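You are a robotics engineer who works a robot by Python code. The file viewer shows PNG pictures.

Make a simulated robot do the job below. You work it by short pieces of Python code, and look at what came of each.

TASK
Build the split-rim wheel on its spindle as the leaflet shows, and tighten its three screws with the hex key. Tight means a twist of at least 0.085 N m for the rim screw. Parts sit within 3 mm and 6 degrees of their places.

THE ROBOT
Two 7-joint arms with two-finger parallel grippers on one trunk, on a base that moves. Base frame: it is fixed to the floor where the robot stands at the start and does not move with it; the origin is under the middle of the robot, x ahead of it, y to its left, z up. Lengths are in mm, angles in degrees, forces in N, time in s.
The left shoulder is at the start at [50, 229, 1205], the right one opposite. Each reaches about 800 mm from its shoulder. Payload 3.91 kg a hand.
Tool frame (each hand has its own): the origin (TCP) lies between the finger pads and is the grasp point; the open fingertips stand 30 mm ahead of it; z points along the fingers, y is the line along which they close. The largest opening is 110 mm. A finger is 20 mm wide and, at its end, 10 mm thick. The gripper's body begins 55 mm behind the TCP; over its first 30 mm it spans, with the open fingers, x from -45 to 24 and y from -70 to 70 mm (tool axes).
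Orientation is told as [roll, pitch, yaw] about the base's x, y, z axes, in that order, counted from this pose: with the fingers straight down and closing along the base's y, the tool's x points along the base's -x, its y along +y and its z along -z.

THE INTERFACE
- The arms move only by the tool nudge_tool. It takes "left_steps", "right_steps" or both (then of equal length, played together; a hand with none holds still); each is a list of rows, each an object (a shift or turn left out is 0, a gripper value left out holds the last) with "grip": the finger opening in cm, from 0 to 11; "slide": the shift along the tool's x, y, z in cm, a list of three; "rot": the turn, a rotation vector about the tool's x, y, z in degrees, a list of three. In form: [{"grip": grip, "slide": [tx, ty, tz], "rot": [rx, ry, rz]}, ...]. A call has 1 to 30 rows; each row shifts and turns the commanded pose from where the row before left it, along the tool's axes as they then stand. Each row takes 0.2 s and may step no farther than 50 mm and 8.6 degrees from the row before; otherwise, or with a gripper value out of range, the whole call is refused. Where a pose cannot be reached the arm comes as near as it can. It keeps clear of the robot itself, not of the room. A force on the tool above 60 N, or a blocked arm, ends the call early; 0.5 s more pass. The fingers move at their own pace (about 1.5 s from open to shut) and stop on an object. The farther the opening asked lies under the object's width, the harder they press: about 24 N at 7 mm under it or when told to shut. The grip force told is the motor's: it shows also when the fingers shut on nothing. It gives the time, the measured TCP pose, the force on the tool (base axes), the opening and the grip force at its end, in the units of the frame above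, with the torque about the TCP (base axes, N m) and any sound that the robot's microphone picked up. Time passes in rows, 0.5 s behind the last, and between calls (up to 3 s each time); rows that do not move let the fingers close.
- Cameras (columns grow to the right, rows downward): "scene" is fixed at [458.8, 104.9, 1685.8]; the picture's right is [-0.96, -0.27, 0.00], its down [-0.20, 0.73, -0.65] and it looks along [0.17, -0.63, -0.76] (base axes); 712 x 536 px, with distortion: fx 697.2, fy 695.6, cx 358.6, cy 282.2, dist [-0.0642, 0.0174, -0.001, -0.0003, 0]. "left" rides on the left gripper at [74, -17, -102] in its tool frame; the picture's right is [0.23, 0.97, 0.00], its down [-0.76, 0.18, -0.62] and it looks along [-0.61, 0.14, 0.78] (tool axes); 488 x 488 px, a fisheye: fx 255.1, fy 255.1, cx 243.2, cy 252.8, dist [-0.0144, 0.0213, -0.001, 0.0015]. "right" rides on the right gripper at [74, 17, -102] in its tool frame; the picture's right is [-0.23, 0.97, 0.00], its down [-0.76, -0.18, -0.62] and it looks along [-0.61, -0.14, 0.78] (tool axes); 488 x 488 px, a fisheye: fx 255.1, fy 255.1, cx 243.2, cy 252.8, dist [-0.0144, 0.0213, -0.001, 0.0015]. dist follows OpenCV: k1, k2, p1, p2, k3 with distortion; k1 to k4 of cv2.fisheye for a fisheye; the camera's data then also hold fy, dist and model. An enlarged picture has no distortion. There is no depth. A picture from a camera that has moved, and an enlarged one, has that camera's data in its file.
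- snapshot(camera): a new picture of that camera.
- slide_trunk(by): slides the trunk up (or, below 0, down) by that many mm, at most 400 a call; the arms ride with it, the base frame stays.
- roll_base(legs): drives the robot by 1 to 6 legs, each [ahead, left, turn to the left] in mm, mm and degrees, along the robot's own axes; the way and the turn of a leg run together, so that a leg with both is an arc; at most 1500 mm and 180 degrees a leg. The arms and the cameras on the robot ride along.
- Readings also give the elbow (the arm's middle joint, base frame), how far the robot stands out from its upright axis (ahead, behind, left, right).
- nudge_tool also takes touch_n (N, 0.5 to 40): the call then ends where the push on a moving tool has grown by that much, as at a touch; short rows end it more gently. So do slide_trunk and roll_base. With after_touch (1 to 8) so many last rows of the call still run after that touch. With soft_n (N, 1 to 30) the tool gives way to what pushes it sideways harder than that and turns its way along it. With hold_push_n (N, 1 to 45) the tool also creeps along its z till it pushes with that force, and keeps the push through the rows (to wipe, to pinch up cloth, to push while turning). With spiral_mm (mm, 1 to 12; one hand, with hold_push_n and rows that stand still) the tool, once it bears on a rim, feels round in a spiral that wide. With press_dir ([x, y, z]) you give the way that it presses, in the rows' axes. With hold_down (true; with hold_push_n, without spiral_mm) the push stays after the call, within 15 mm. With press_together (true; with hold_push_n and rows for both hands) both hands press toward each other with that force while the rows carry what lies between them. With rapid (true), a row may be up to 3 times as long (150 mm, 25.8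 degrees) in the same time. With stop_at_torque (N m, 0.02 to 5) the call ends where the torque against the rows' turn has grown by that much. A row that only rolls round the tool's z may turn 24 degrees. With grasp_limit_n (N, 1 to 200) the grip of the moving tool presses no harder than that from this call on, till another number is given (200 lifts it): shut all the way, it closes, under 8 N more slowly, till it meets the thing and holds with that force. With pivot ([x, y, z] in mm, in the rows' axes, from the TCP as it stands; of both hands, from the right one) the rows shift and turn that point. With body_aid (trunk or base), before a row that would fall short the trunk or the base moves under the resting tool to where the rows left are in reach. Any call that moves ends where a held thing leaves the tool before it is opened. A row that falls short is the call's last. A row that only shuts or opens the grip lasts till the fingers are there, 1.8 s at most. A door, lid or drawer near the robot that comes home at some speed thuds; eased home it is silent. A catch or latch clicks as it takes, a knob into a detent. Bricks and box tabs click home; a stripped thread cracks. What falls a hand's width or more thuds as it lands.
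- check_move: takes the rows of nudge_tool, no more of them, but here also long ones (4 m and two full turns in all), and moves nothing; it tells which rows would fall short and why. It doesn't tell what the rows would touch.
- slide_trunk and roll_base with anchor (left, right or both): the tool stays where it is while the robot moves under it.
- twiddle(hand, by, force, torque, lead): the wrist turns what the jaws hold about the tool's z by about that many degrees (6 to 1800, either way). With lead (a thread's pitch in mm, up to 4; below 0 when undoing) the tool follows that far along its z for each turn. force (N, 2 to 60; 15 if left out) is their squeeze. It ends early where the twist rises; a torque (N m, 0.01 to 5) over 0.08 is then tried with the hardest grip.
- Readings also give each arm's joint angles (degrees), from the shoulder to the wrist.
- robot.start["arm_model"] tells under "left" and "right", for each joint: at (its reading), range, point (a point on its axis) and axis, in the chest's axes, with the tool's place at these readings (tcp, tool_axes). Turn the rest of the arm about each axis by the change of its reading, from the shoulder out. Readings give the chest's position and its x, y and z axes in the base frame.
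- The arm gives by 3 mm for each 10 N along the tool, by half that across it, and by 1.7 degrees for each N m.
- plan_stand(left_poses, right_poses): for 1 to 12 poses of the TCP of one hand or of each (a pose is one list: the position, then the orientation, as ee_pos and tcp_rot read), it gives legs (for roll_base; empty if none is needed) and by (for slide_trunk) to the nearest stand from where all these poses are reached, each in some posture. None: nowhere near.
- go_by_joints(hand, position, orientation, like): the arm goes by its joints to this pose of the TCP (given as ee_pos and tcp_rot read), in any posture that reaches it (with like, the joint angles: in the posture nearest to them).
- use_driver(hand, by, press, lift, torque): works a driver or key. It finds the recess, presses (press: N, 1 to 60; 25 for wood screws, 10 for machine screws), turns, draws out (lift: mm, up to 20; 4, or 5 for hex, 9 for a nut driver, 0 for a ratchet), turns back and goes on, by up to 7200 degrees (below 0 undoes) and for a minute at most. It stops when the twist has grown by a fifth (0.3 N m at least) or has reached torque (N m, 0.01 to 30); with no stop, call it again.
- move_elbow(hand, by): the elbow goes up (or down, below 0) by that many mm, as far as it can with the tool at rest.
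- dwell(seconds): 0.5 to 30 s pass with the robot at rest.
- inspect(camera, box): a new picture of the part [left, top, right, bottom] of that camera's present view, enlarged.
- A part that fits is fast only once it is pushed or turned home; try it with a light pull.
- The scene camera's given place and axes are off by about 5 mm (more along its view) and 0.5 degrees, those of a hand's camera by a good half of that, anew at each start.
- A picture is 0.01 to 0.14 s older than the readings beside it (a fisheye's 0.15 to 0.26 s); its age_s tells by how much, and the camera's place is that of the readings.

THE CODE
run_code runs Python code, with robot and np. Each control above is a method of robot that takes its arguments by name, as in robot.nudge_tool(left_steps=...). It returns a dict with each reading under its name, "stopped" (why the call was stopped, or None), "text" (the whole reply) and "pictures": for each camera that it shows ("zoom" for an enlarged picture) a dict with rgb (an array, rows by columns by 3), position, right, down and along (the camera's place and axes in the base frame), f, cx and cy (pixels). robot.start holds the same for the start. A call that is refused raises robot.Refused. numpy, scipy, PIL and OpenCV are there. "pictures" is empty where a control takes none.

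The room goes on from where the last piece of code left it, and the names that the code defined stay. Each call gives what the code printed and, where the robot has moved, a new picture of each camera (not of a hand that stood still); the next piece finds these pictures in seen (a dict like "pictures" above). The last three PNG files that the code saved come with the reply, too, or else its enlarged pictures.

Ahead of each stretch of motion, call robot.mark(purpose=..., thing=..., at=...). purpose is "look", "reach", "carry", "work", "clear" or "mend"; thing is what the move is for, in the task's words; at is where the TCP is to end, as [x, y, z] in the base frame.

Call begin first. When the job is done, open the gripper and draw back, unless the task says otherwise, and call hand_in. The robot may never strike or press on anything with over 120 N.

Request:
begin()

```text
The code runs in /workdir/runs/start0.
clock: 0.0
left_ee_pos: [457.4, -38.3, 1092.8]
left_tcp_rot: [0.0, 0.0, 0.0]
left_contact_force: [0.8, -0.6, 0.4]
left_torque: [-0.01, 0.02, 0.03]
left_grip_width: 110.0
left_gripper_force: 0.1
left_joint angles: [103.8, 6.4, -94.1, 80.1, -76.0, 89.9, -106.8]
left_elbow: [351.3, 244.5, 1279.2]
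right_ee_pos: [284.0, -305.1, 1144.2]
right_tcp_rot: [0.0, 0.0, -0.1]
right_contact_force: [-0.9, -0.3, 0.5]
right_torque: [0.02, 0.02, -0.01]
right_grip_width: 109.8
right_gripper_force: 0.2
right_joint angles: [-8.0, 106.5, 31.8, 133.5, -62.1, 94.8, -129.5]
right_elbow: [80.6, -523.4, 1301.5]
trunk travel left (down, up): [-425.0, 78.0]
robot x, y, heading: [1.0, -0.7, 0.2]
stands out: [502.0, 295.0, 301.0, 593.0]
chest position: [-0.8, -0.5, 1205.0]
chest axes: [[1.0, 0.0, 0.0], [0.0, 1.0, 0.0], [0.0, 0.0, 1.0]]
at 0 s; pictures: scene, right, left
```

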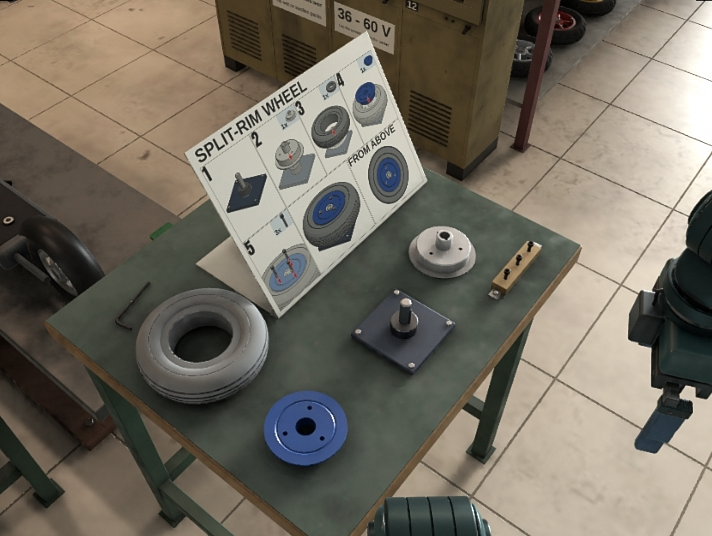

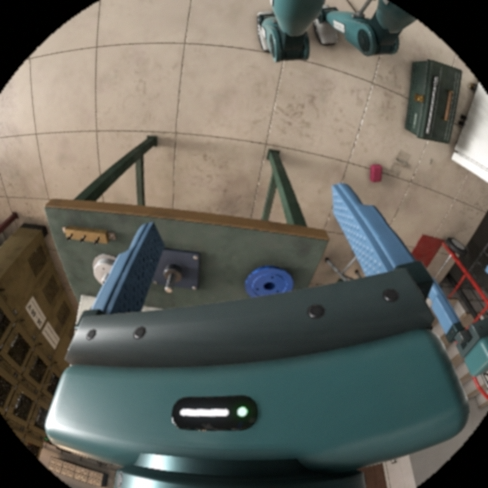

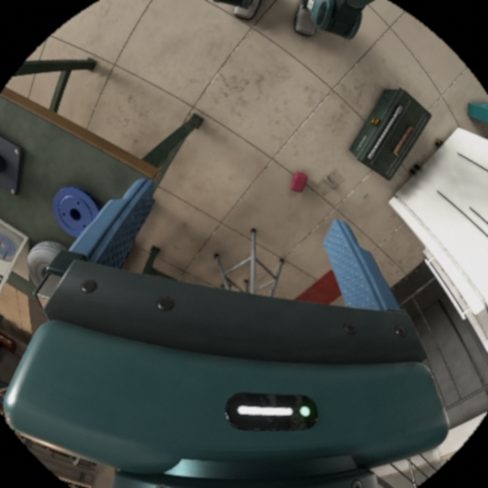

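```python
from PIL import Image
import json
print(robot.start.keys())
print(robot.start['text'])
print(robot.start['arm_model'])
for k,v in robot.start['pictures'].items():
    print(k,{a:b for a,b in v.items() if a!='rgb'})
r=robot.inspect(camera='scene',box=[180,25,430,320])
print(r['text'])
print({a:b for a,b in r['pictures']['zoom'].items() if a!='rgb'}, r['pictures']['zoom']['rgb'].shape)
```

```text
dict_keys(['stopped', 'text', 'clock', 'left_ee_pos', 'left_tcp_rot', 'left_contact_force', 'left_torque', 'left_grip_width', 'left_gripper_force', 'left_joint angles', 'left_elbow', 'right_ee_pos', 'right_tcp_rot', 'right_contact_force', 'right_torque', 'right_grip_width', 'right_gripper_force', 'right_joint angles', 'right_elbow', 'trunk travel left (down, up)', 'robot x, y, heading', 'stands out', 'chest position', 'chest axes', 'pictures', 'arm_model'])
clock: 0.0
left_ee_pos: [457.4, -38.3, 1092.8]
left_tcp_rot: [0.0, 0.0, 0.0]
left_contact_force: [0.8, -0.6, 0.4]
left_torque: [-0.01, 0.02, 0.03]
left_grip_width: 110.0
left_gripper_force: 0.1
left_joint angles: [103.8, 6.4, -94.1, 80.1, -76.0, 89.9, -106.8]
left_elbow: [351.3, 244.5, 1279.2]
right_ee_pos: [284.0, -305.1, 1144.2]
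right_tcp_rot: [0.0, 0.0, -0.1]
right_contact_force: [-0.9, -0.3, 0.5]
right_torque: [0.02, 0.02, -0.01]
right_grip_width: 109.8
right_gripper_force: 0.2
right_joint angles: [-8.0, 106.5, 31.8, 133.5, -62.1, 94.8, -129.5]
right_elbow: [80.6, -523.4, 1301.5]
trunk travel left (down, up): [-425.0, 78.0]
robot x, y, heading: [1.0, -0.7, 0.2]
stands out: [502.0, 295.0, 301.0, 593.0]
chest position: [-0.8, -0.5, 1205.0]
chest axes: [[1.0, 0.0, 0.0], [0.0, 1.0, 0.0], [0.0, 0.0, 1.0]]
{'left': {'at': [103.84, 6.41, -94.13, 80.09, -76.02, 89.89, -106.81], 'range': [[-66.0, 170.0], [-23.0, 147.0], [-147.0, 147.0], [2.0, 144.0], [-164.0, 164.0], [-115.0, 115.0], [-172.0, 172.0]], 'point': [[50.0, 164.6, 0.0], [50.0, 229.0, 0.0], [139.7, 239.4, 22.1], [351.6, 243.8, 72.8], [398.0, 157.5, 77.5], [457.1, -37.7, 77.2], [457.1, -37.7, 22.2]], 'axis': [[0.0, -1.0, 0.0], [-0.2392, 0.0, 0.971], [-0.9649, -0.1117, -0.2377], [0.2308, 0.0715, -0.9704], [-0.2896, 0.9572, 0.0017], [0.9572, 0.2896, 0.0001], [-0.0002, 0.0003, 1.0]], 'slides': [False, False, False, False, False, False, False], 'tcp': [457.1, -37.8, -112.8], 'tool_axes': [[-1.0, -0.0003, -0.0002], [-0.0003, 1.0, -0.0003], [0.0002, -0.0003, -1.0]]}, 'right': {'at': [-8.0, 106.51, 31.78, 133.46, -62.08, 94.77, -129.47], 'range': [[-66.0, 170.0], [-23.0, 147.0], [-147.0, 147.0], [2.0, 144.0], [-164.0, 164.0], [-115.0, 115.0], [-172.0, 172.0]], 'point': [[50.0, -164.6, 0.0], [50.0, -229.0, 0.0], [53.7, -318.2, 26.2], [80.5, -523.2, 94.9], [154.6, -461.4, 112.2], [284.1, -304.7, 129.3], [284.1, -304.7, 74.3]], 'axis': [[0.0, -1.0, 0.0], [-0.9903, 0.0, 0.1391], [0.0395, -0.9588, 0.2814], [-0.4082, 0.2415, 0.8804], [0.6349, 0.7681, 0.0836], [-0.7708, 0.6371, -0.0003], [0.0005, 0.0002, -1.0]], 'slides': [False, False, False, False, False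, False, False], 'tcp': [284.2, -304.6, -60.7], 'tool_axes': [[-1.0, 0.0018, -0.0005], [0.0018, 1.0, 0.0002], [0.0005, 0.0002, -1.0]]}}
scene {'position': array([ 458.8,  104.9, 1685.8]), 'right': array([-0.9637, -0.2669,  0.    ]), 'down': array([-0.2032,  0.7334, -0.6487]), 'along': array([ 0.1732, -0.6251, -0.7611]), 'f': 697.2, 'cx': 358.6, 'cy': 282.2, 'fy': 695.6, 'dist': array([-0.0642,  0.0174, -0.001 , -0.0003,  0.    ]), 'model': 'radial', 'age_s': 0.033}
right {'position': array([ 210.9, -286.9, 1246.8]), 'right': array([0.2296, 0.9732, 0.0012]), 'down': array([ 0.7619, -0.1806,  0.622 ]), 'along': array([ 0.6056, -0.1419, -0.783 ]), 'f': 255.1, 'cx': 243.2, 'cy': 252.8, 'fy': 255.1, 'dist': array([-0.0144,  0.0213, -0.001 ,  0.0015]), 'model': 'fisheye', 'age_s': 0.19}
left {'position': array([ 383.7,  -54.3, 1193.3]), 'right': array([-2.269e-01,  9.739e-01, -4.000e-04]), 'down': array([0.7617, 0.1778, 0.6232]), 'along': array([ 0.607 ,  0.1411, -0.7821]), 'f': 255.1, 'cx': 243.2, 'cy': 252.8, 'fy': 255.1, 'dist': array([-0.0144,  0.0213, -0.001 ,  0.0015]), 'model': 'fisheye', 'age_s': 0.219}
1.80 times; it has an f, cx and cy of its own
{'position': array([ 458.8,  104.9, 1685.8]), 'right': array([-0.9637, -0.2669,  0.    ]), 'down': array([-0.2032,  0.7334, -0.6487]), 'along': array([ 0.1732, -0.6251, -0.7611]), 'f': 1257.1, 'cx': 453.8, 'cy': 469.9, 'age_s': 0.033} (539, 712, 3)
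at 0 s; pictures: 002_zoom.png
```

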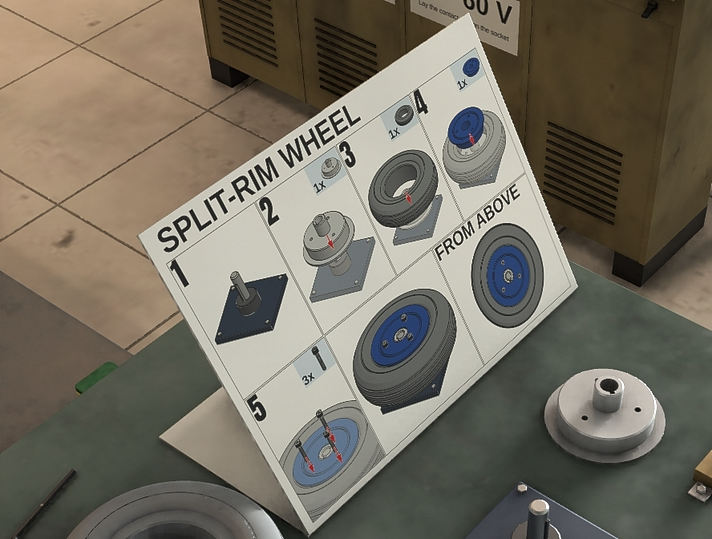

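```python
import cv2
Z={}
def zoom(name,box,cam='scene'):
    r=robot.inspect(camera=cam,box=box)
    Z[name]=r['pictures']['zoom']
    print(name,r['text'],{a:b for a,b in Z[name].items() if a in('f','cx','cy')},Z[name]['rgb'].shape)
    return Z[name]
zoom('l1',[215,100,335,215]);zoom('l2',[295,45,415,160]);zoom('l3',[245,175,375,305])
```

```text
l1 4.63 times; it has an f, cx and cy of its own {'f': 3229.6, 'cx': 745.2, 'cy': 851.0} (539, 712, 3)
l2 4.62 times; it has an f, cx and cy of its own {'f': 3220.0, 'cx': 372.6, 'cy': 1105.3} (539, 712, 3)
l3 4.13 times; it has an f, cx and cy of its own {'f': 2876.2, 'cx': 556.9, 'cy': 444.3} (539, 712, 3)
at 0 s; pictures: 003_zoom.png, 004_zoom.png, 005_zoom.png
```

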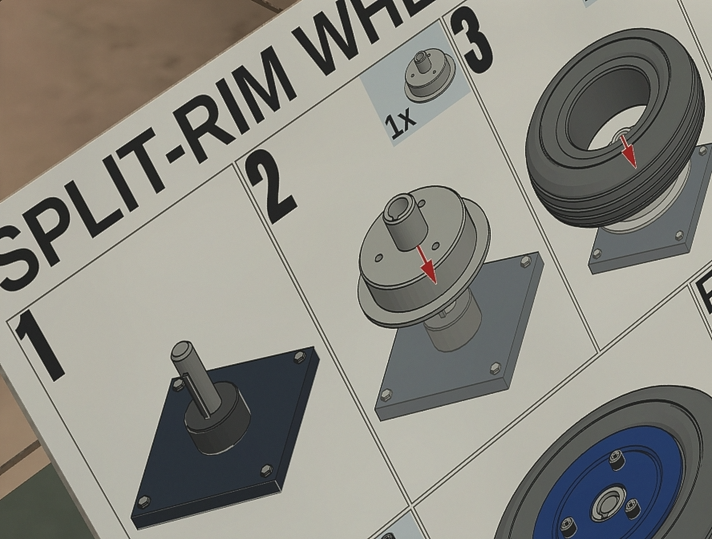

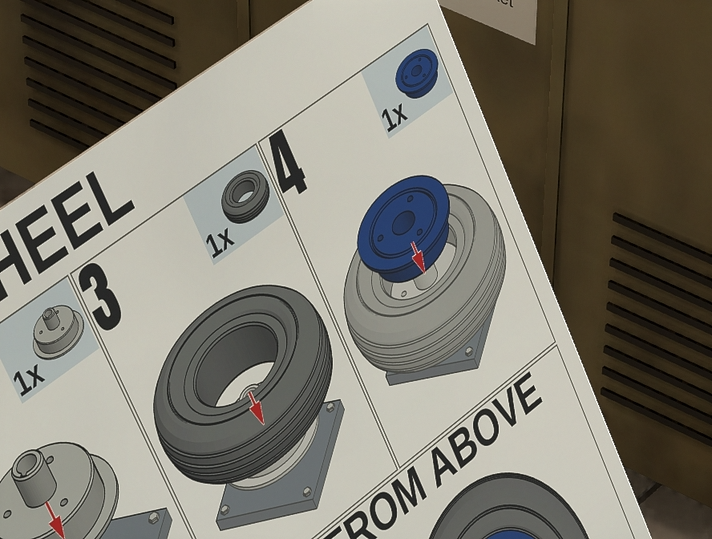

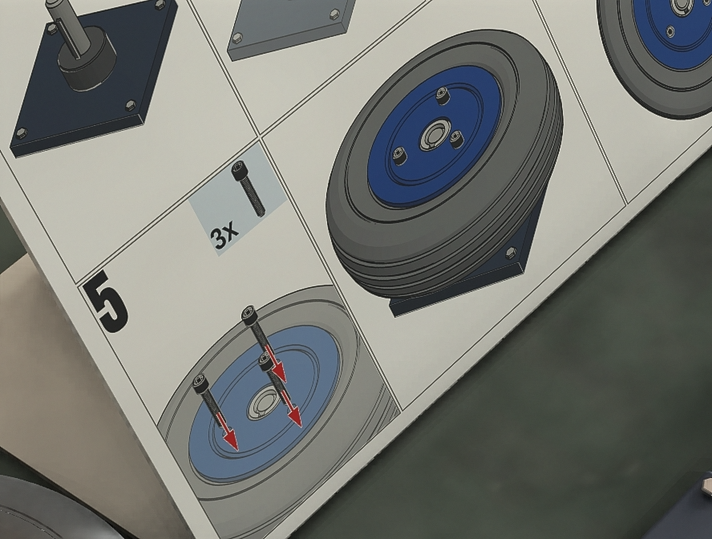

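```python
zoom('white',[385,210,503,298]);zoom('spin',[345,283,463,378]);zoom('screws',[460,225,578,313])
```

```text
white 6.01 times; it has an f, cx and cy of its own {'f': 4190.1, 'cx': -158.9, 'cy': 439.5} (539, 712, 3)
spin 5.64 times; it has an f, cx and cy of its own {'f': 3930.8, 'cx': 99.1, 'cy': -4.4} (539, 712, 3)
screws 5.96 times; it has an f, cx and cy of its own {'f': 4156.9, 'cx': -605.3, 'cy': 348.4} (539, 712, 3)
at 0 s; pictures: 006_zoom.png, 007_zoom.png, 008_zoom.png
```

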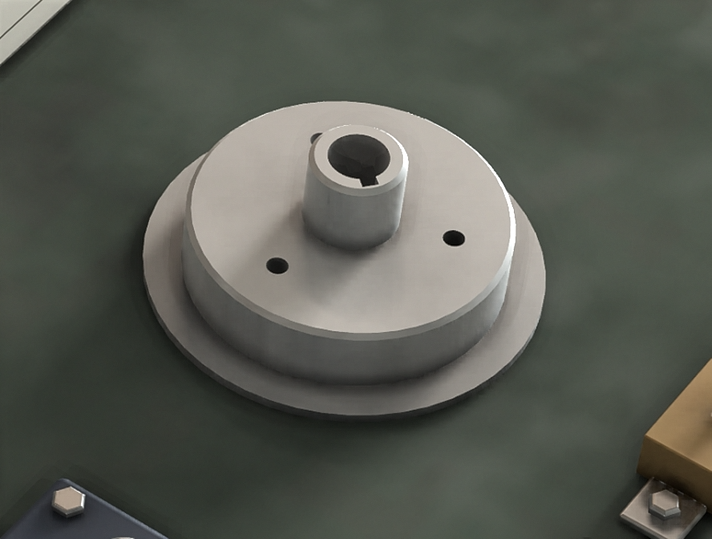

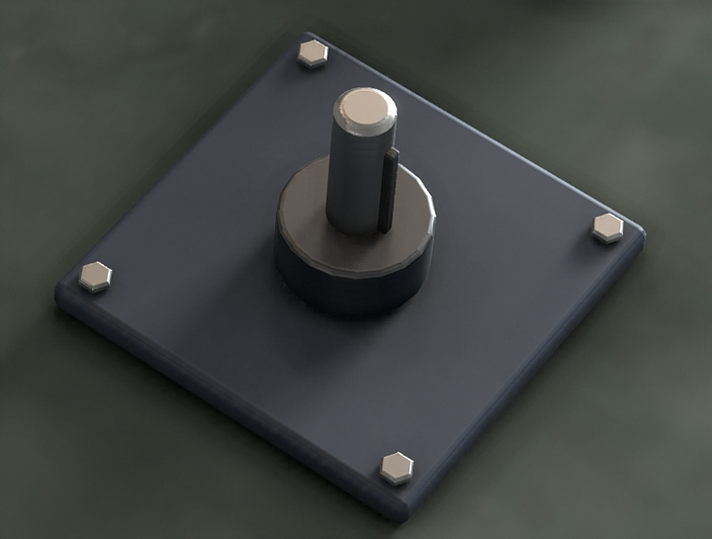

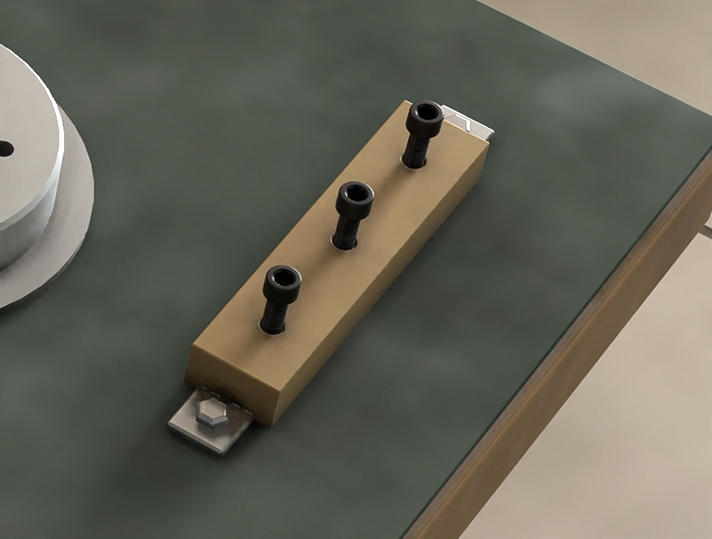

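```python
zoom('blue',[245,385,365,473]);zoom('tyre',[120,280,285,410]);zoom('key',[80,265,198,353])
```

```text
blue 5.89 times; it has an f, cx and cy of its own {'f': 4109.6, 'cx': 673.8, 'cy': -602.8} (539, 712, 3)
tyre 4.09 times; it has an f, cx and cy of its own {'f': 2851.8, 'cx': 999.1, 'cy': 9.0} (539, 712, 3)
key 5.91 times; it has an f, cx and cy of its own {'f': 4121.3, 'cx': 1664.1, 'cy': 108.2} (539, 712, 3)
at 0 s; pictures: 009_zoom.png, 010_zoom.png, 011_zoom.png
```

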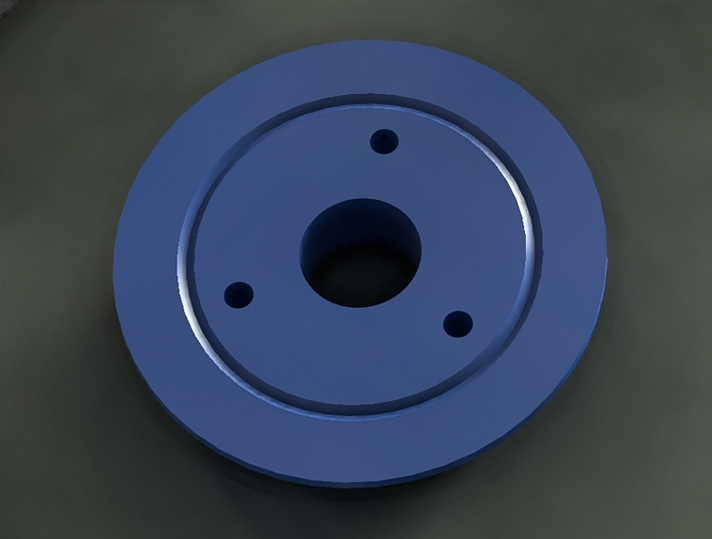

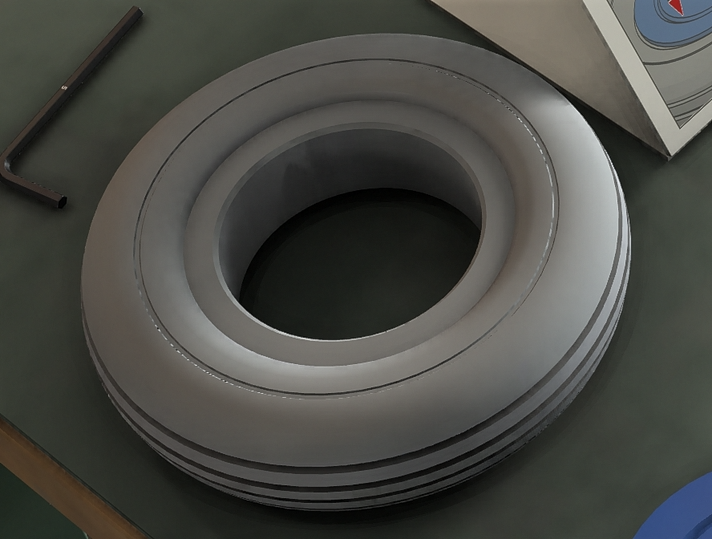

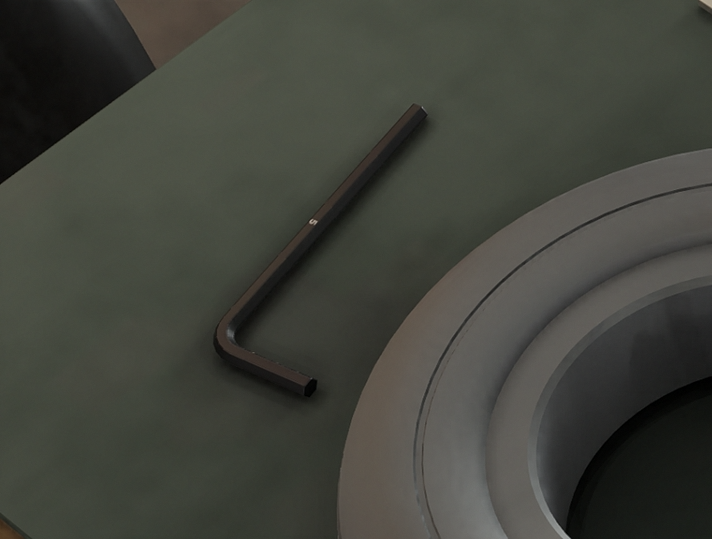

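```python
zoom('r1',[45,195,145,295],'right');zoom('r2',[135,225,225,315],'right');zoom('r3',[235,220,335,320],'right')
for k in ['r1','r2','r3']: print({a:b for a,b in Z[k].items() if a!='rgb'})
```

```text
r1 3.18 times; it has an f, cx and cy of its own {'f': 811.5, 'cx': 817.4, 'cy': 276.8} (488, 488, 3)
r2 4.89 times; it has an f, cx and cy of its own {'f': 1248.2, 'cx': 577.4, 'cy': 150.7} (488, 488, 3)
r3 4.56 times; it has an f, cx and cy of its own {'f': 1163.9, 'cx': 38.1, 'cy': 157.9} (488, 488, 3)
{'position': array([ 210.9, -286.9, 1246.8]), 'right': array([0.2296, 0.9732, 0.0012]), 'down': array([ 0.7619, -0.1806,  0.622 ]), 'along': array([ 0.6056, -0.1419, -0.783 ]), 'f': 811.5, 'cx': 817.4, 'cy': 276.8, 'age_s': 0.19}
{'position': array([ 210.9, -286.9, 1246.8]), 'right': array([0.2296, 0.9732, 0.0012]), 'down': array([ 0.7619, -0.1806,  0.622 ]), 'along': array([ 0.6056, -0.1419, -0.783 ]), 'f': 1248.2, 'cx': 577.4, 'cy': 150.7, 'age_s': 0.19}
{'position': array([ 210.9, -286.9, 1246.8]), 'right': array([0.2296, 0.9732, 0.0012]), 'down': array([ 0.7619, -0.1806,  0.622 ]), 'along': array([ 0.6056, -0.1419, -0.783 ]), 'f': 1163.9, 'cx': 38.1, 'cy': 157.9, 'age_s': 0.19}
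at 0 s; pictures: 012_zoom.png, 013_zoom.png, 014_zoom.png
```

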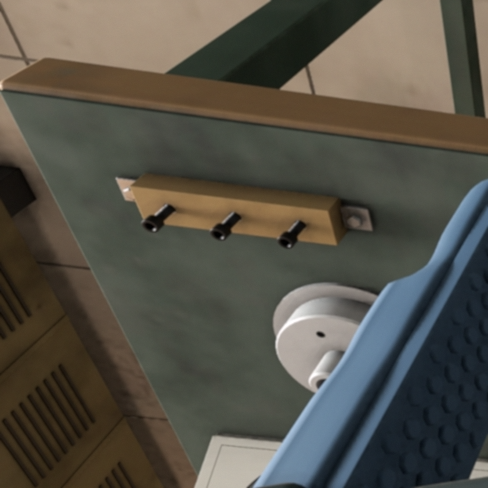

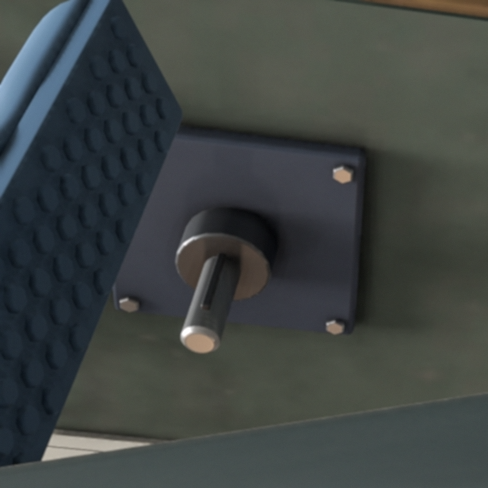

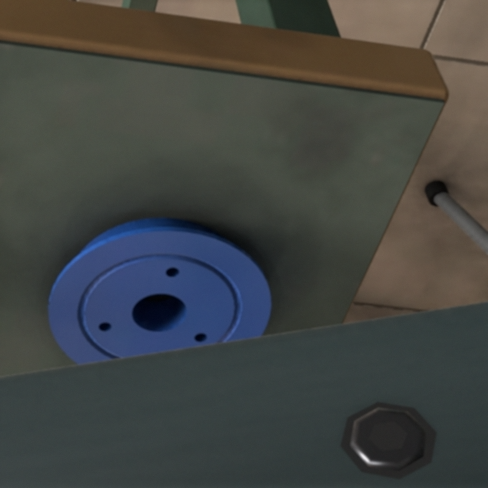

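```python
zoom('le1',[20,160,120,260],'left');zoom('le2',[0,110,100,210],'left');zoom('le3',[80,110,180,210],'left')
for k in ['le1','le2','le3']: print({a:b for a,b in Z[k].items() if a!='rgb'})
```

```text
le1 2.56 times; it has an f, cx and cy of its own {'f': 652.8, 'cx': 831.2, 'cy': 404.1} (488, 488, 3)
le2 1.88 times; it has an f, cx and cy of its own {'f': 480.7, 'cx': 794.4, 'cy': 522.9} (488, 488, 3)
le3 3.19 times; it has an f, cx and cy of its own {'f': 813.5, 'cx': 696.0, 'cy': 618.7} (488, 488, 3)
{'position': array([ 383.7,  -54.3, 1193.3]), 'right': array([-2.269e-01,  9.739e-01, -4.000e-04]), 'down': array([0.7617, 0.1778, 0.6232]), 'along': array([ 0.607 ,  0.1411, -0.7821]), 'f': 652.8, 'cx': 831.2, 'cy': 404.1, 'age_s': 0.219}
{'position': array([ 383.7,  -54.3, 1193.3]), 'right': array([-2.269e-01,  9.739e-01, -4.000e-04]), 'down': array([0.7617, 0.1778, 0.6232]), 'along': array([ 0.607 ,  0.1411, -0.7821]), 'f': 480.7, 'cx': 794.4, 'cy': 522.9, 'age_s': 0.219}
{'position': array([ 383.7,  -54.3, 1193.3]), 'right': array([-2.269e-01,  9.739e-01, -4.000e-04]), 'down': array([0.7617, 0.1778, 0.6232]), 'along': array([ 0.607 ,  0.1411, -0.7821]), 'f': 813.5, 'cx': 696.0, 'cy': 618.7, 'age_s': 0.219}
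at 0 s; pictures: 015_zoom.png, 016_zoom.png, 017_zoom.png
```

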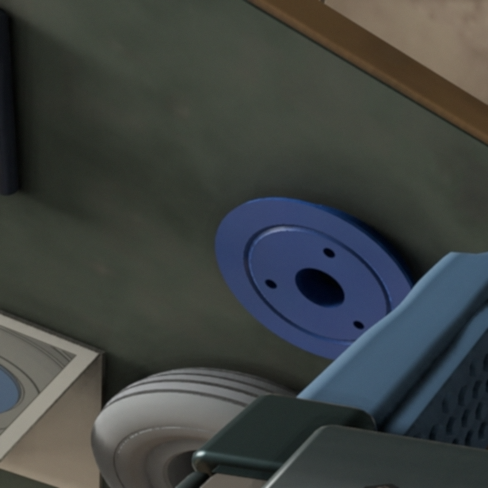

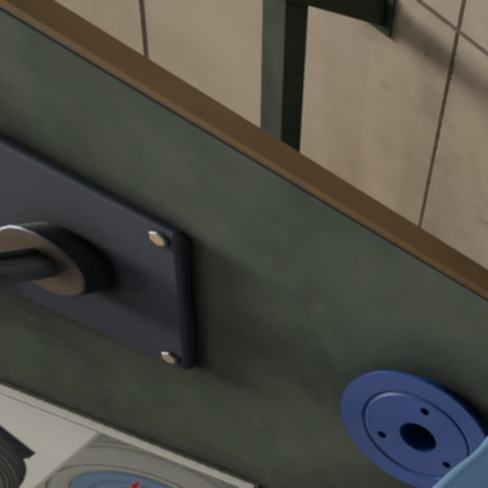

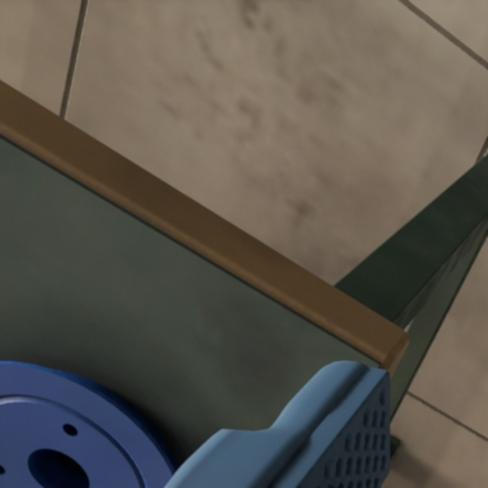

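```python
np.set_printoptions(precision=2,suppress=True,linewidth=150)
def ray(p,u,v):
    if isinstance(p,str): p=Z[p]
    if 'dist' in p:
        K=np.array([[p['f'],0,p['cx']],[0,p['fy'],p['cy']],[0,0,1]])
        pts=np.array([[[u,v]]],float)
        if p['model']=='fisheye': x,y=cv2.fisheye.undistortPoints(pts,K,np.array(p['dist']))[0,0]
        else: x,y=cv2.undistortPoints(pts,K,np.array(p['dist']))[0,0]
    else:
        x=(u-p['cx'])/p['f'];y=(v-p['cy'])/p['f']
    d=x*p['right']+y*p['down']+p['along']
    return np.array(p['position'],float),d/np.linalg.norm(d)
def proj(p,P):
    if isinstance(p,str): p=Z[p]
    P=np.atleast_2d(np.array(P,float))-p['position']
    R=np.array([p['right'],p['down'],p['along']])
    c=P@np.linalg.inv(R)
    if 'dist' in p:
        K=np.array([[p['f'],0,p['cx']],[0,p['fy'],p['cy']],[0,0,1]])
        if p['model']=='fisheye': uv=cv2.fisheye.projectPoints(c[:,None,:].copy(),np.zeros(3),np.zeros(3),K,np.array(p['dist']))[0][:,0]
        else: uv=cv2.projectPoints(c,np.zeros(3),np.zeros(3),K,np.array(p['dist']))[0][:,0]
    else:
        uv=np.c_[c[:,0]/c[:,2]*p['f']+p['cx'],c[:,1]/c[:,2]*p['f']+p['cy']]
    return uv
def onz(p,u,v,z):
    o,d=ray(p,u,v); return o+d*(z-o[2])/d[2]
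def tri(*obs):
    A=np.zeros((3,3));b=np.zeros(3);rs=[]
    for p,u,v in obs:
        o,d=ray(p,u,v);M=np.eye(3)-np.outer(d,d);A+=M;b+=M@o;rs.append((o,M))
    X=np.linalg.solve(A,b)
    return X,np.array([np.linalg.norm(M@(X-o)) for o,M in rs])
S0=robot.start['pictures']['scene']
obs={
'spin top':[('spin',364,106),('r2',200,342)],
'bolt near-left':[('spin',397,467),('r2',342,175),('le2',157,239)],
'bolt far-left':[('spin',95,275),('r2',335,327),('le2',168,357)],
'bolt far-right':[('spin',313,52),('r2',128,304)],
'blue h1':[('blue',457.5,324),('r3',172.5,272),('le1',329,253)],
'blue h2':[('blue',384,141),('r3',104.5,326.5),('le1',271,284)],
'blue h3':[('blue',238.5,295),('r3',200,337.5),('le1',358.5,324.5)],
'screw1':[('screws',283,277),('r1',286,243)],
'screw2':[('screws',356,193),('r1',218,234)],
'screw3':[('screws',426,112),('r1',150,225)],
'white hole':[('white',454,238),('r1',320,334)],
'holder bolt':[('screws',211,411),('r1',354,221)],
'corner':[(S0,581,245),('r1',1,88)],
}
for k,o in obs.items(): print(k,*tri(*o))
```

```text
spin top [ 565.05 -539.91  875.2 ] [2.1 2.1]
bolt near-left [ 537.44 -474.32  810.21] [2.14 1.17 1.39]
bolt far-left [ 631.11 -512.89  810.25] [2.84 2.02 1.35]
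bolt far-right [ 592.17 -606.55  811.15] [2.16 2.16]
blue h1 [ 627.33 -316.17  822.15] [2.87 1.54 1.43]
blue h2 [ 658.98 -357.59  821.68] [2.95 1.64 1.4 ]
blue h3 [ 678.7  -309.69  821.87] [2.97 1.56 1.53]
screw1 [ 425.78 -679.57  836.86] [1.44 1.44]
screw2 [ 410.45 -717.25  835.73] [1.32 1.32]
screw3 [ 395.25 -754.48  834.83] [1.38 1.38]
white hole [ 508.49 -719.32  823.22] [1.68 1.68]
holder bolt [ 436.93 -654.71  805.21] [1.3 1.3]
corner [ 306.07 -809.81  798.42] [1.41 1.41]
at 0 s; pictures: none, as the robot has not moved
```

```python
from scipy.optimize import least_squares
def circ(p,pts,z):
    P=np.array([onz(p,u,v,z)[:2] for u,v in pts])
    A=np.c_[2*P,np.ones(len(P))];b=(P**2).sum(1)
    s=np.linalg.lstsq(A,b,rcond=None)[0];c=s[:2];r=np.sqrt(s[2]+c@c)
    return c,round(r,2),np.round(np.linalg.norm(P-c,axis=1)-r,2)
print('table corners',[onz(S0,*uv,799) for uv in [(581,245),(46,322),(330,534),(428,168),(212,197)]])
print('blue outer',circ('blue',[(113,270),(370,40),(607,255),(350,482),(180,118),(540,108),(175,412),(540,412)],822))
print('blue bore',circ('blue',[(300,258),(360,198),(421,250),(358,307)],822))
print('white top',circ('white',[(191,215),(340,101),(510,215),(350,332),(240,300),(470,290)],823))
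print('white flange',circ('white',[(143,260),(546,275),(345,414),(200,365),(490,370)],802))
for z in [845,848,850,853]:print('white hub',z,circ('white',[(314,158),(358,124),(403,158),(358,191)],z),circ('white',[(328,158),(358,134),(390,158),(345,179)],z))
print('white holes',[onz('white',*uv,823) for uv in [(454,238),(277,265),(319,139)]])
for z in [835,840,845]:
  print('tyre bore',z,circ('tyre',[(218,255),(355,128),(482,215),(335,340),(255,170),(450,297)],z))
  print('tyre line',z,circ('tyre',[(134,255),(385,59),(558,205),(320,394),(200,120),(490,330)],z+5))
print('key',[onz('key',*uv,802) for uv in [(420,110),(224,341),(311,388)]])
print('spin top',circ('spin',[(341,106),(364,89),(388,106),(364,123)],875))
for z in [820,825,828,830]:print('collar',z,circ('spin',[(277,212),(437,218),(355,278),(305,262),(410,260)],z))
print('leaflet',[onz(S0,*uv,799) for uv in [(278,318),(427,182),(196,263)]])
```

```text
table corners [array([ 305.68, -811.19,  799.  ]), array([1123.65, -407.18,  799.  ]), array([ 582.11, -202.54,  799.  ]), array([ 608.52, -941.74,  799.  ]), array([ 981.28, -752.58,  799.  ])]
blue outer (array([ 655.58, -330.63]), np.float64(57.74), array([ 0.21,  0.38, -0.06, -0.33,  0.36, -0.96, -0.66,  1.04]))
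blue bore (array([ 655.86, -331.06]), np.float64(14.23), array([-0.05,  0.05, -0.05,  0.05]))
white top (array([ 539.41, -723.13]), np.float64(45.09), array([-0.87, -0.02,  1.12,  0.1 ,  1.21, -1.61]))
white flange (array([ 539.13, -724.08]), np.float64(57.68), array([-0.57,  0.72,  0.22,  0.72, -1.12]))
white hub 845 (array([ 538.39, -724.23]), np.float64(12.78), array([-0.34,  0.32, -0.33,  0.33])) (array([ 538.29, -724.06]), np.float64(9.02), array([-0.44,  0.31, -0.26,  0.36]))
white hub 848 (array([ 538.11, -721.28]), np.float64(12.73), array([-0.33,  0.31, -0.33,  0.33])) (array([ 538.  , -721.11]), np.float64(8.98), array([-0.43,  0.31, -0.25,  0.35]))
white hub 850 (array([ 537.92, -719.3 ]), np.float64(12.7), array([-0.33,  0.31, -0.33,  0.33])) (array([ 537.82, -719.13]), np.float64(8.96), array([-0.43,  0.31, -0.25,  0.35]))
white hub 853 (array([ 537.63, -716.35]), np.float64(12.66), array([-0.33,  0.31, -0.32,  0.33])) (array([ 537.53, -716.18]), np.float64(8.93), array([-0.43,  0.31, -0.25,  0.35]))
white holes [array([ 508.46, -721.85,  823.  ]), array([ 554.48, -698.34,  823.  ]), array([ 552.81, -750.13,  823.  ])]
tyre bore 835 (array([ 853.29, -426.98]), np.float64(48.49), array([-0.21, -0.12, -0.72, -0.57,  0.51,  1.1 ]))
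tyre line 835 (array([ 855.02, -428.83]), np.float64(76.46), array([ 0.06, -0.89,  0.71, -0.37,  0.62, -0.14]))
tyre bore 840 (array([ 850.97, -423.86]), np.float64(48.21), array([-0.21, -0.12, -0.72, -0.57,  0.5 ,  1.09]))
tyre line 840 (array([ 852.68, -425.68]), np.float64(76.01), array([ 0.06, -0.89,  0.71, -0.37,  0.62, -0.14]))
tyre bore 845 (array([ 848.65, -420.73]), np.float64(47.92), array([-0.21, -0.12, -0.72, -0.56,  0.5 ,  1.09]))
tyre line 845 (array([ 850.34, -422.52]), np.float64(75.56), array([ 0.06, -0.88,  0.7 , -0.37,  0.61, -0.14]))
key [array([ 997.43, -526.81,  802.  ]), array([1011.04, -438.41,  802.  ]), array([ 981.09, -430.42,  802.  ])]
spin top (array([ 565.36, -542.78]), np.float64(6.0), array([ 0.22, -0.22,  0.21, -0.22]))
collar 820 (array([ 566.33, -549.03]), np.float64(22.02), array([-0.22,  0.35,  0.21,  0.25, -0.61]))
collar 825 (array([ 565.71, -545.25]), np.float64(21.9), array([-0.21,  0.34,  0.21,  0.25, -0.61]))
collar 828 (array([ 565.34, -542.98]), np.float64(21.82), array([-0.21,  0.34,  0.21,  0.25, -0.6 ]))
collar 830 (array([ 565.09, -541.47]), np.float64(21.77), array([-0.21,  0.34,  0.21,  0.25, -0.6 ]))
leaflet [array([ 764.9 , -516.13,  799.  ]), array([ 602.01, -900.96,  799.  ]), array([ 941.24, -590.68,  799.  ])]
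at 0 s; pictures: none, as the robot has not moved
```

```python
def topview(p,c,half,z,scale,ang=0,grid=None):
    # picture up = direction ang (deg) in base frame, picture left = ang+90
    if isinstance(p,str): p=Z[p]
    n=int(2*half*scale);a=np.radians(ang)
    ea=np.array([np.cos(a),np.sin(a)]);el=np.array([-np.sin(a),np.cos(a)])
    jj,ii=np.meshgrid(np.arange(n),np.arange(n))
    XY=np.array(c[:2])+((n/2-ii)/scale)[...,None]*ea+((n/2-jj)/scale)[...,None]*el
    P=np.c_[XY.reshape(-1,2),np.full(n*n,z)]
    uv=proj(p,P).reshape(n,n,2).astype(np.float32)
    beh=((P-p['position'])@p['along']).reshape(n,n)<=0
    uv[beh]=-10
    im=cv2.remap(np.ascontiguousarray(p['rgb']),uv[...,0],uv[...,1],cv2.INTER_CUBIC)
    if grid:
        ov=im.copy()
        for k in range(-int(half//grid),int(half//grid)+1):
            q=int(round(n/2+k*grid*scale));col=(255,0,0) if k==0 else (255,255,0)
            cv2.line(ov,(q,0),(q,n),col,1);cv2.line(ov,(0,q),(n,q),col,1)
        im=cv2.addWeighted(im,0.7,ov,0.3,0)
    return im
def save(im,name): Image.fromarray(im).save(name)
R0=robot.start['pictures']['right'];L0=robot.start['pictures']['left']
save(topview(S0,(565+100,-541-45),450,799,1.0,-24.4,100),'top.png')
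save(topview(R0,(300,-300),900,0,0.5,0,100),'floor.png')
save(topview(L0,(300,-300),900,0,0.5,0,100),'floorL.png')
```

```text
at 0 s; pictures: top.png, floor.png, floorL.png
```

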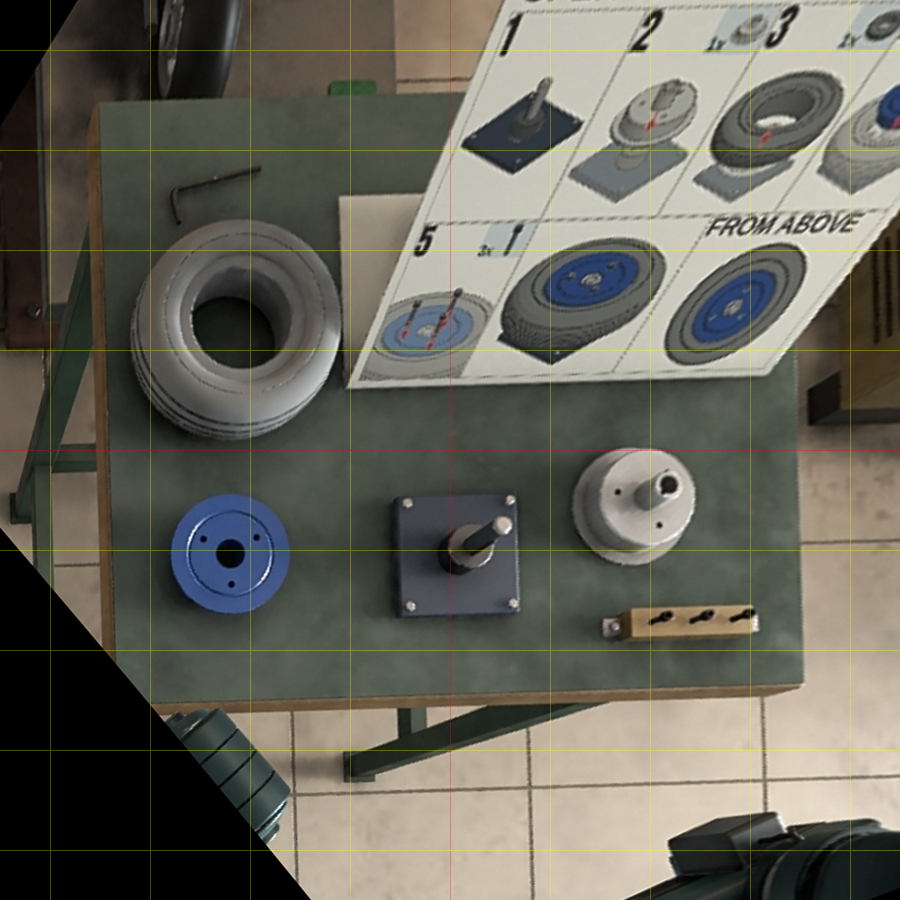

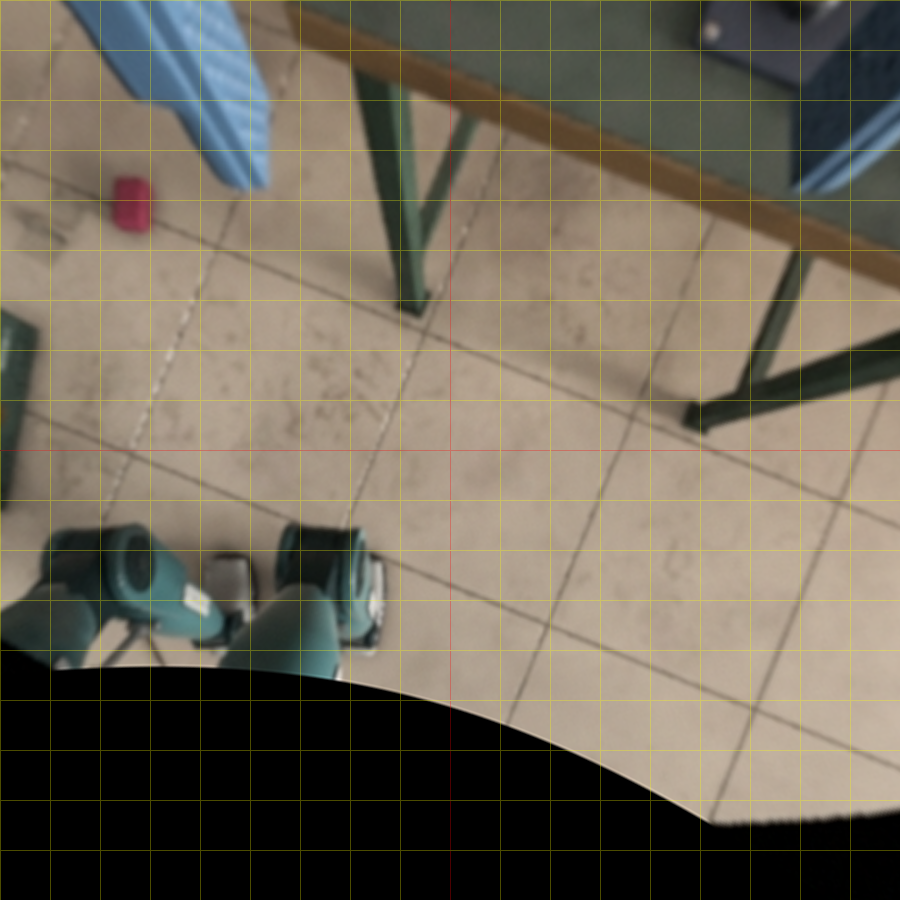

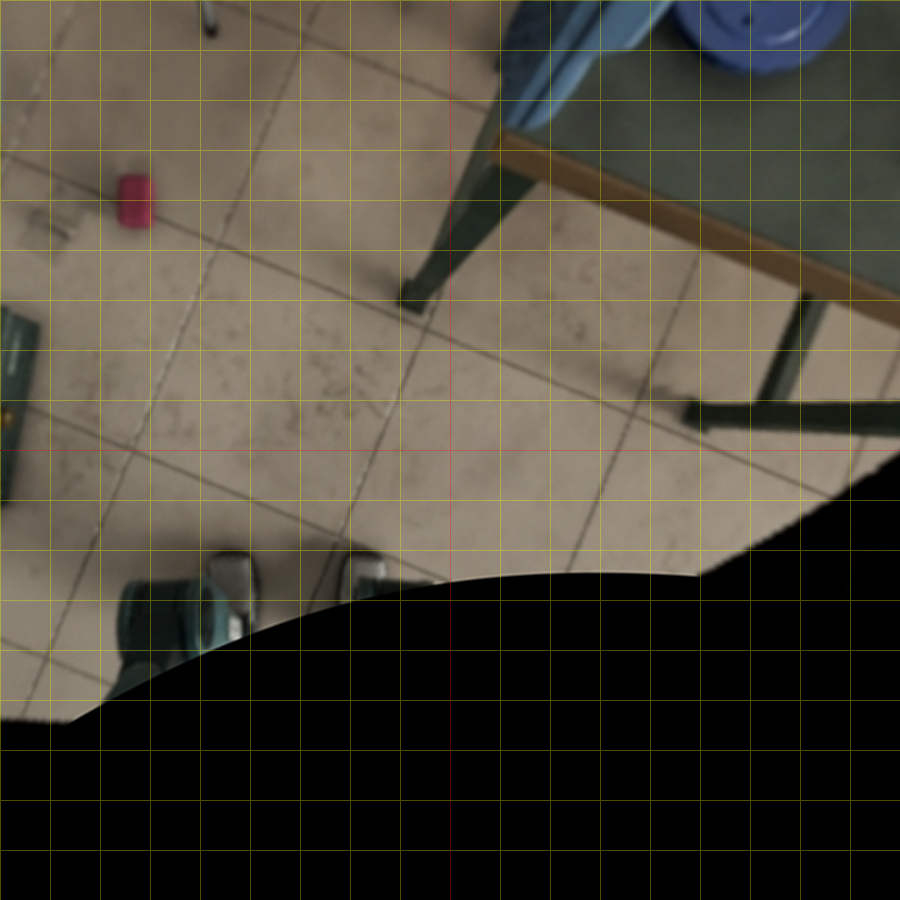

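```python
from scipy.spatial.transform import Rotation as Rot, Slerp
AM=robot.start['arm_model']
R00=np.diag([-1.,1,-1])
def rpy2R(rpy): return Rot.from_euler('xyz',rpy,degrees=True).as_matrix()@R00
def R2rpy(R): return Rot.from_matrix(R@R00).as_euler('xyz',degrees=True)
def Rz(a): return Rot.from_euler('z',a,degrees=True).as_matrix()
def Rv(v): return Rot.from_rotvec(v,degrees=True).as_matrix()
def fk(h,q,full=False):
    m=AM[h];R=np.eye(3);t=np.zeros(3);pts=[]
    for i in range(7):
        ax=np.array(m['axis'][i]);ax=ax/np.linalg.norm(ax);p=np.array(m['point'][i])
        pts.append(R@p+t)
        Ri=Rv(ax*(q[i]-m['at'][i]));ti=p-Ri@p
        t=R@ti+t;R=R@Ri
    T=np.array(m['tool_axes']).T
    if full: return R@np.array(m['tcp'])+t,R@T,np.array(pts)
    return R@np.array(m['tcp'])+t,R@T
def ik(h,P,R,q0,w=0.002):
    rg=np.array(AM[h]['range']);q0=np.clip(q0,rg[:,0]+1.1,rg[:,1]-1.1)
    def f(q):
        p,r=fk(h,q);return np.r_[p-P,300*Rot.from_matrix(r@R.T).as_rotvec(),w*(q-q0)]
    s=least_squares(f,q0,bounds=(rg[:,0]+1,rg[:,1]-1),max_nfev=60)
    return s.x,np.linalg.norm(s.fun[:6])
for h in ['left','right']:
    p,r,pts=fk(h,AM[h]['at'],True)
    print(h,np.linalg.norm(pts[3]-pts[1]),np.linalg.norm(pts[5]-pts[3]))
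    q=np.array(AM[h]['at'])
    print([ (j4,round(np.linalg.norm(np.diff(fk(h,np.r_[q[:3],j4,q[4:]],True)[2][[1,5]],axis=0)))) for j4 in [2,10,20,30,60,90,120,144]])
TH=-22.3
SP=np.array([565.,-541.,0])
def B(a,l,z=0): return SP+Rz(TH)@np.array([a,l,z],float)
def toB(P): return Rz(-TH)@(np.array(P,float)-SP)
for n,P in dict(white=(539,-722,823),blue=(655.5,-329,822),tyre=(851,-423,840),s1=(425.8,-679.6,837),s3=(395,-754.5,835),ktip=(997,-526,802),kb=(1011,-438,802),ks=(981,-430,802),c1=(305.7,-811,799),c2=(582,-202.5,799),c3=(1123,-407,799),lf1=(765,-516,799),lf2=(602,-901,799),lf3=(941,-590,799),rob=(0,0,0)).items(): print(n,toB(P))
# leaflet top corners: assume same l as the bottom corners
for uv,l in [((186,153),toB((765,-516,799))[1]),((367,31),toB((602,-901,799))[1])]:
    o,d=ray(S0,*uv);ob=toB(o);db=Rz(-TH)@d;print('leaflet top',ob+db*(l-ob[1])/db[1])
print(robot.plan_stand(left_poses=[[*B(375,235,828),0,0,TH+100],[*B(0,0,900),0,0,TH]],right_poses=[[*B(0,0,950),0,0,TH],[*B(-60,-270,860),0,0,TH]])['text'])
print(robot.plan_stand(left_poses=[[*B(200,230,850),0,0,TH],[*B(0,0,900),0,0,TH]],right_poses=[[*B(0,0,950),0,0,TH],[*B(-60,-270,860),0,0,TH]])['text'])
```

```text
left 310.6146165266535 300.6523906440792
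[(2, 611), (10, 611), (20, 608), (30, 600), (60, 548), (90, 460), (120, 340), (144, 227)]
right 310.6282343895996 300.6302878952818
[(2, 611), (10, 611), (20, 608), (30, 600), (60, 548), (90, 460), (120, 340), (144, 227)]
white [  44.63 -177.33  823.  ]
blue [  3.29 230.49 822.  ]
tyre [219.83 217.7  840.  ]
s1 [ -76.2  -181.05  837.  ]
s3 [ -76.27 -262.04  835.  ]
ktip [394.  177.8 802. ]
kb [373.56 264.53 802.  ]
ks [342.77 260.55 802.  ]
c1 [-137.45 -348.2   799.  ]
c2 [-112.72  319.63  799.  ]
c3 [465.42 335.71 799.  ]
lf1 [175.56  99.02 799.  ]
lf2 [ 170.84 -319.04  799.  ]
lf3 [366.47  97.34 799.  ]
rob [-728.03  286.15    0.  ]
leaflet top [ 317.48   99.02 1064.95]
leaflet top [ 317.8  -319.04 1062.92]
legs: None
by: None
legs: [[225.0, -450.0, 0.0], [0.0, 0.0, -30.0]]
by: 0.0
at 0 s; pictures: scene
```

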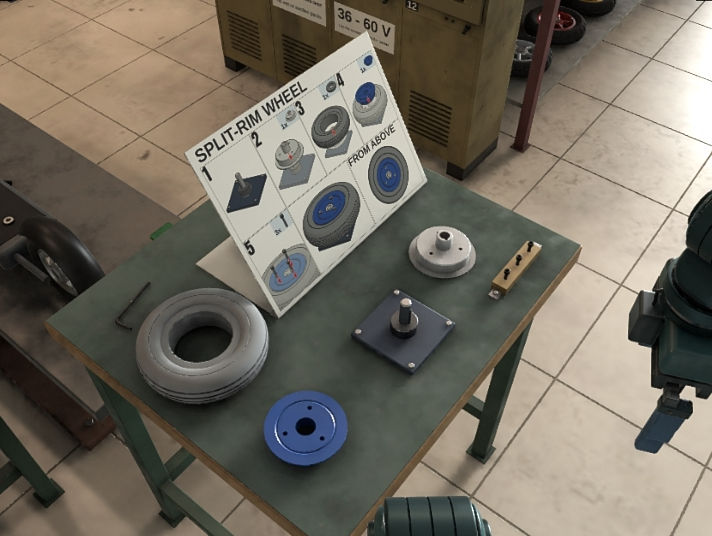

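```python
def stand(lp,rp):
    kw={}
    if lp: kw['left_poses']=[[float(x) for x in p] for p in lp]
    if rp: kw['right_poses']=[[float(x) for x in p] for p in rp]
    r=robot.plan_stand(**kw)
    if r['legs'] is None: return None
    x=np.array([1.,-0.7,0]);h=0.2
    for a,l,t in r['legs']:
        x=x+Rz(h)@np.array([a,l,0]);h+=t
    return toB(x)[:2],round(h-TH,1),r['by'],r['legs']
for a in [200,250,300,330,360,385]:
    print(a,stand([[*B(a,225,828),0,0,TH+15]],None))
    print('   +',stand([[*B(a,225,828),0,0,TH+15]],[[*B(0,0,950),0,0,TH]]))
    print('   ++',stand([[*B(a,225,828),0,0,TH+15]],[[*B(0,0,950),0,0,TH],[*B(-76,-262,860),0,0,TH]]))
zoom('body',[230,0,430,90],'right')
```

```text
200 (array([-277.47,  -15.06]), 7.5, -200.0, [[300.0, -450.0, 0.0], [0.0, 0.0, -15.0]])
   + (array([-277.47,  -15.06]), 7.5, -200.0, [[300.0, -450.0, 0.0], [0.0, 0.0, -15.0]])
   ++ (array([-346.76,  -43.76]), -7.5, -200.0, [[225.0, -450.0, 0.0], [0.0, 0.0, -30.0]])
250 (array([-404.16,   94.82]), -37.5, -100.0, [[225.0, -300.0, 0.0], [0.0, 0.0, -60.0]])
   + (array([-277.47,  -15.06]), 7.5, -200.0, [[300.0, -450.0, 0.0], [0.0, 0.0, -15.0]])
   ++ (array([-346.76,  -43.76]), -7.5, -200.0, [[225.0, -450.0, 0.0], [0.0, 0.0, -30.0]])
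300 (array([-346.76,  -43.76]), -37.5, -200.0, [[225.0, -450.0, 0.0], [0.0, 0.0, -60.0]])
   + (array([-277.47,  -15.06]), 7.5, -200.0, [[300.0, -450.0, 0.0], [0.0, 0.0, -15.0]])
   ++ (array([-346.76,  -43.76]), -7.5, -200.0, [[225.0, -450.0, 0.0], [0.0, 0.0, -30.0]])
330 (array([-346.76,  -43.76]), -37.5, -200.0, [[225.0, -450.0, 0.0], [0.0, 0.0, -60.0]])
   + None
   ++ None
360 (array([-346.76,  -43.76]), -37.5, -200.0, [[225.0, -450.0, 0.0], [0.0, 0.0, -60.0]])
   + None
   ++ None
385 (array([-346.76,  -43.76]), -37.5, -200.0, [[225.0, -450.0, 0.0], [0.0, 0.0, -60.0]])
   + None
   ++ None
body 0.86 times; it has an f, cx and cy of its own {'f': 219.5, 'cx': 17.1, 'cy': 470.5} (488, 488, 3)
at 0 s; pictures: scene, 039_zoom.png
```

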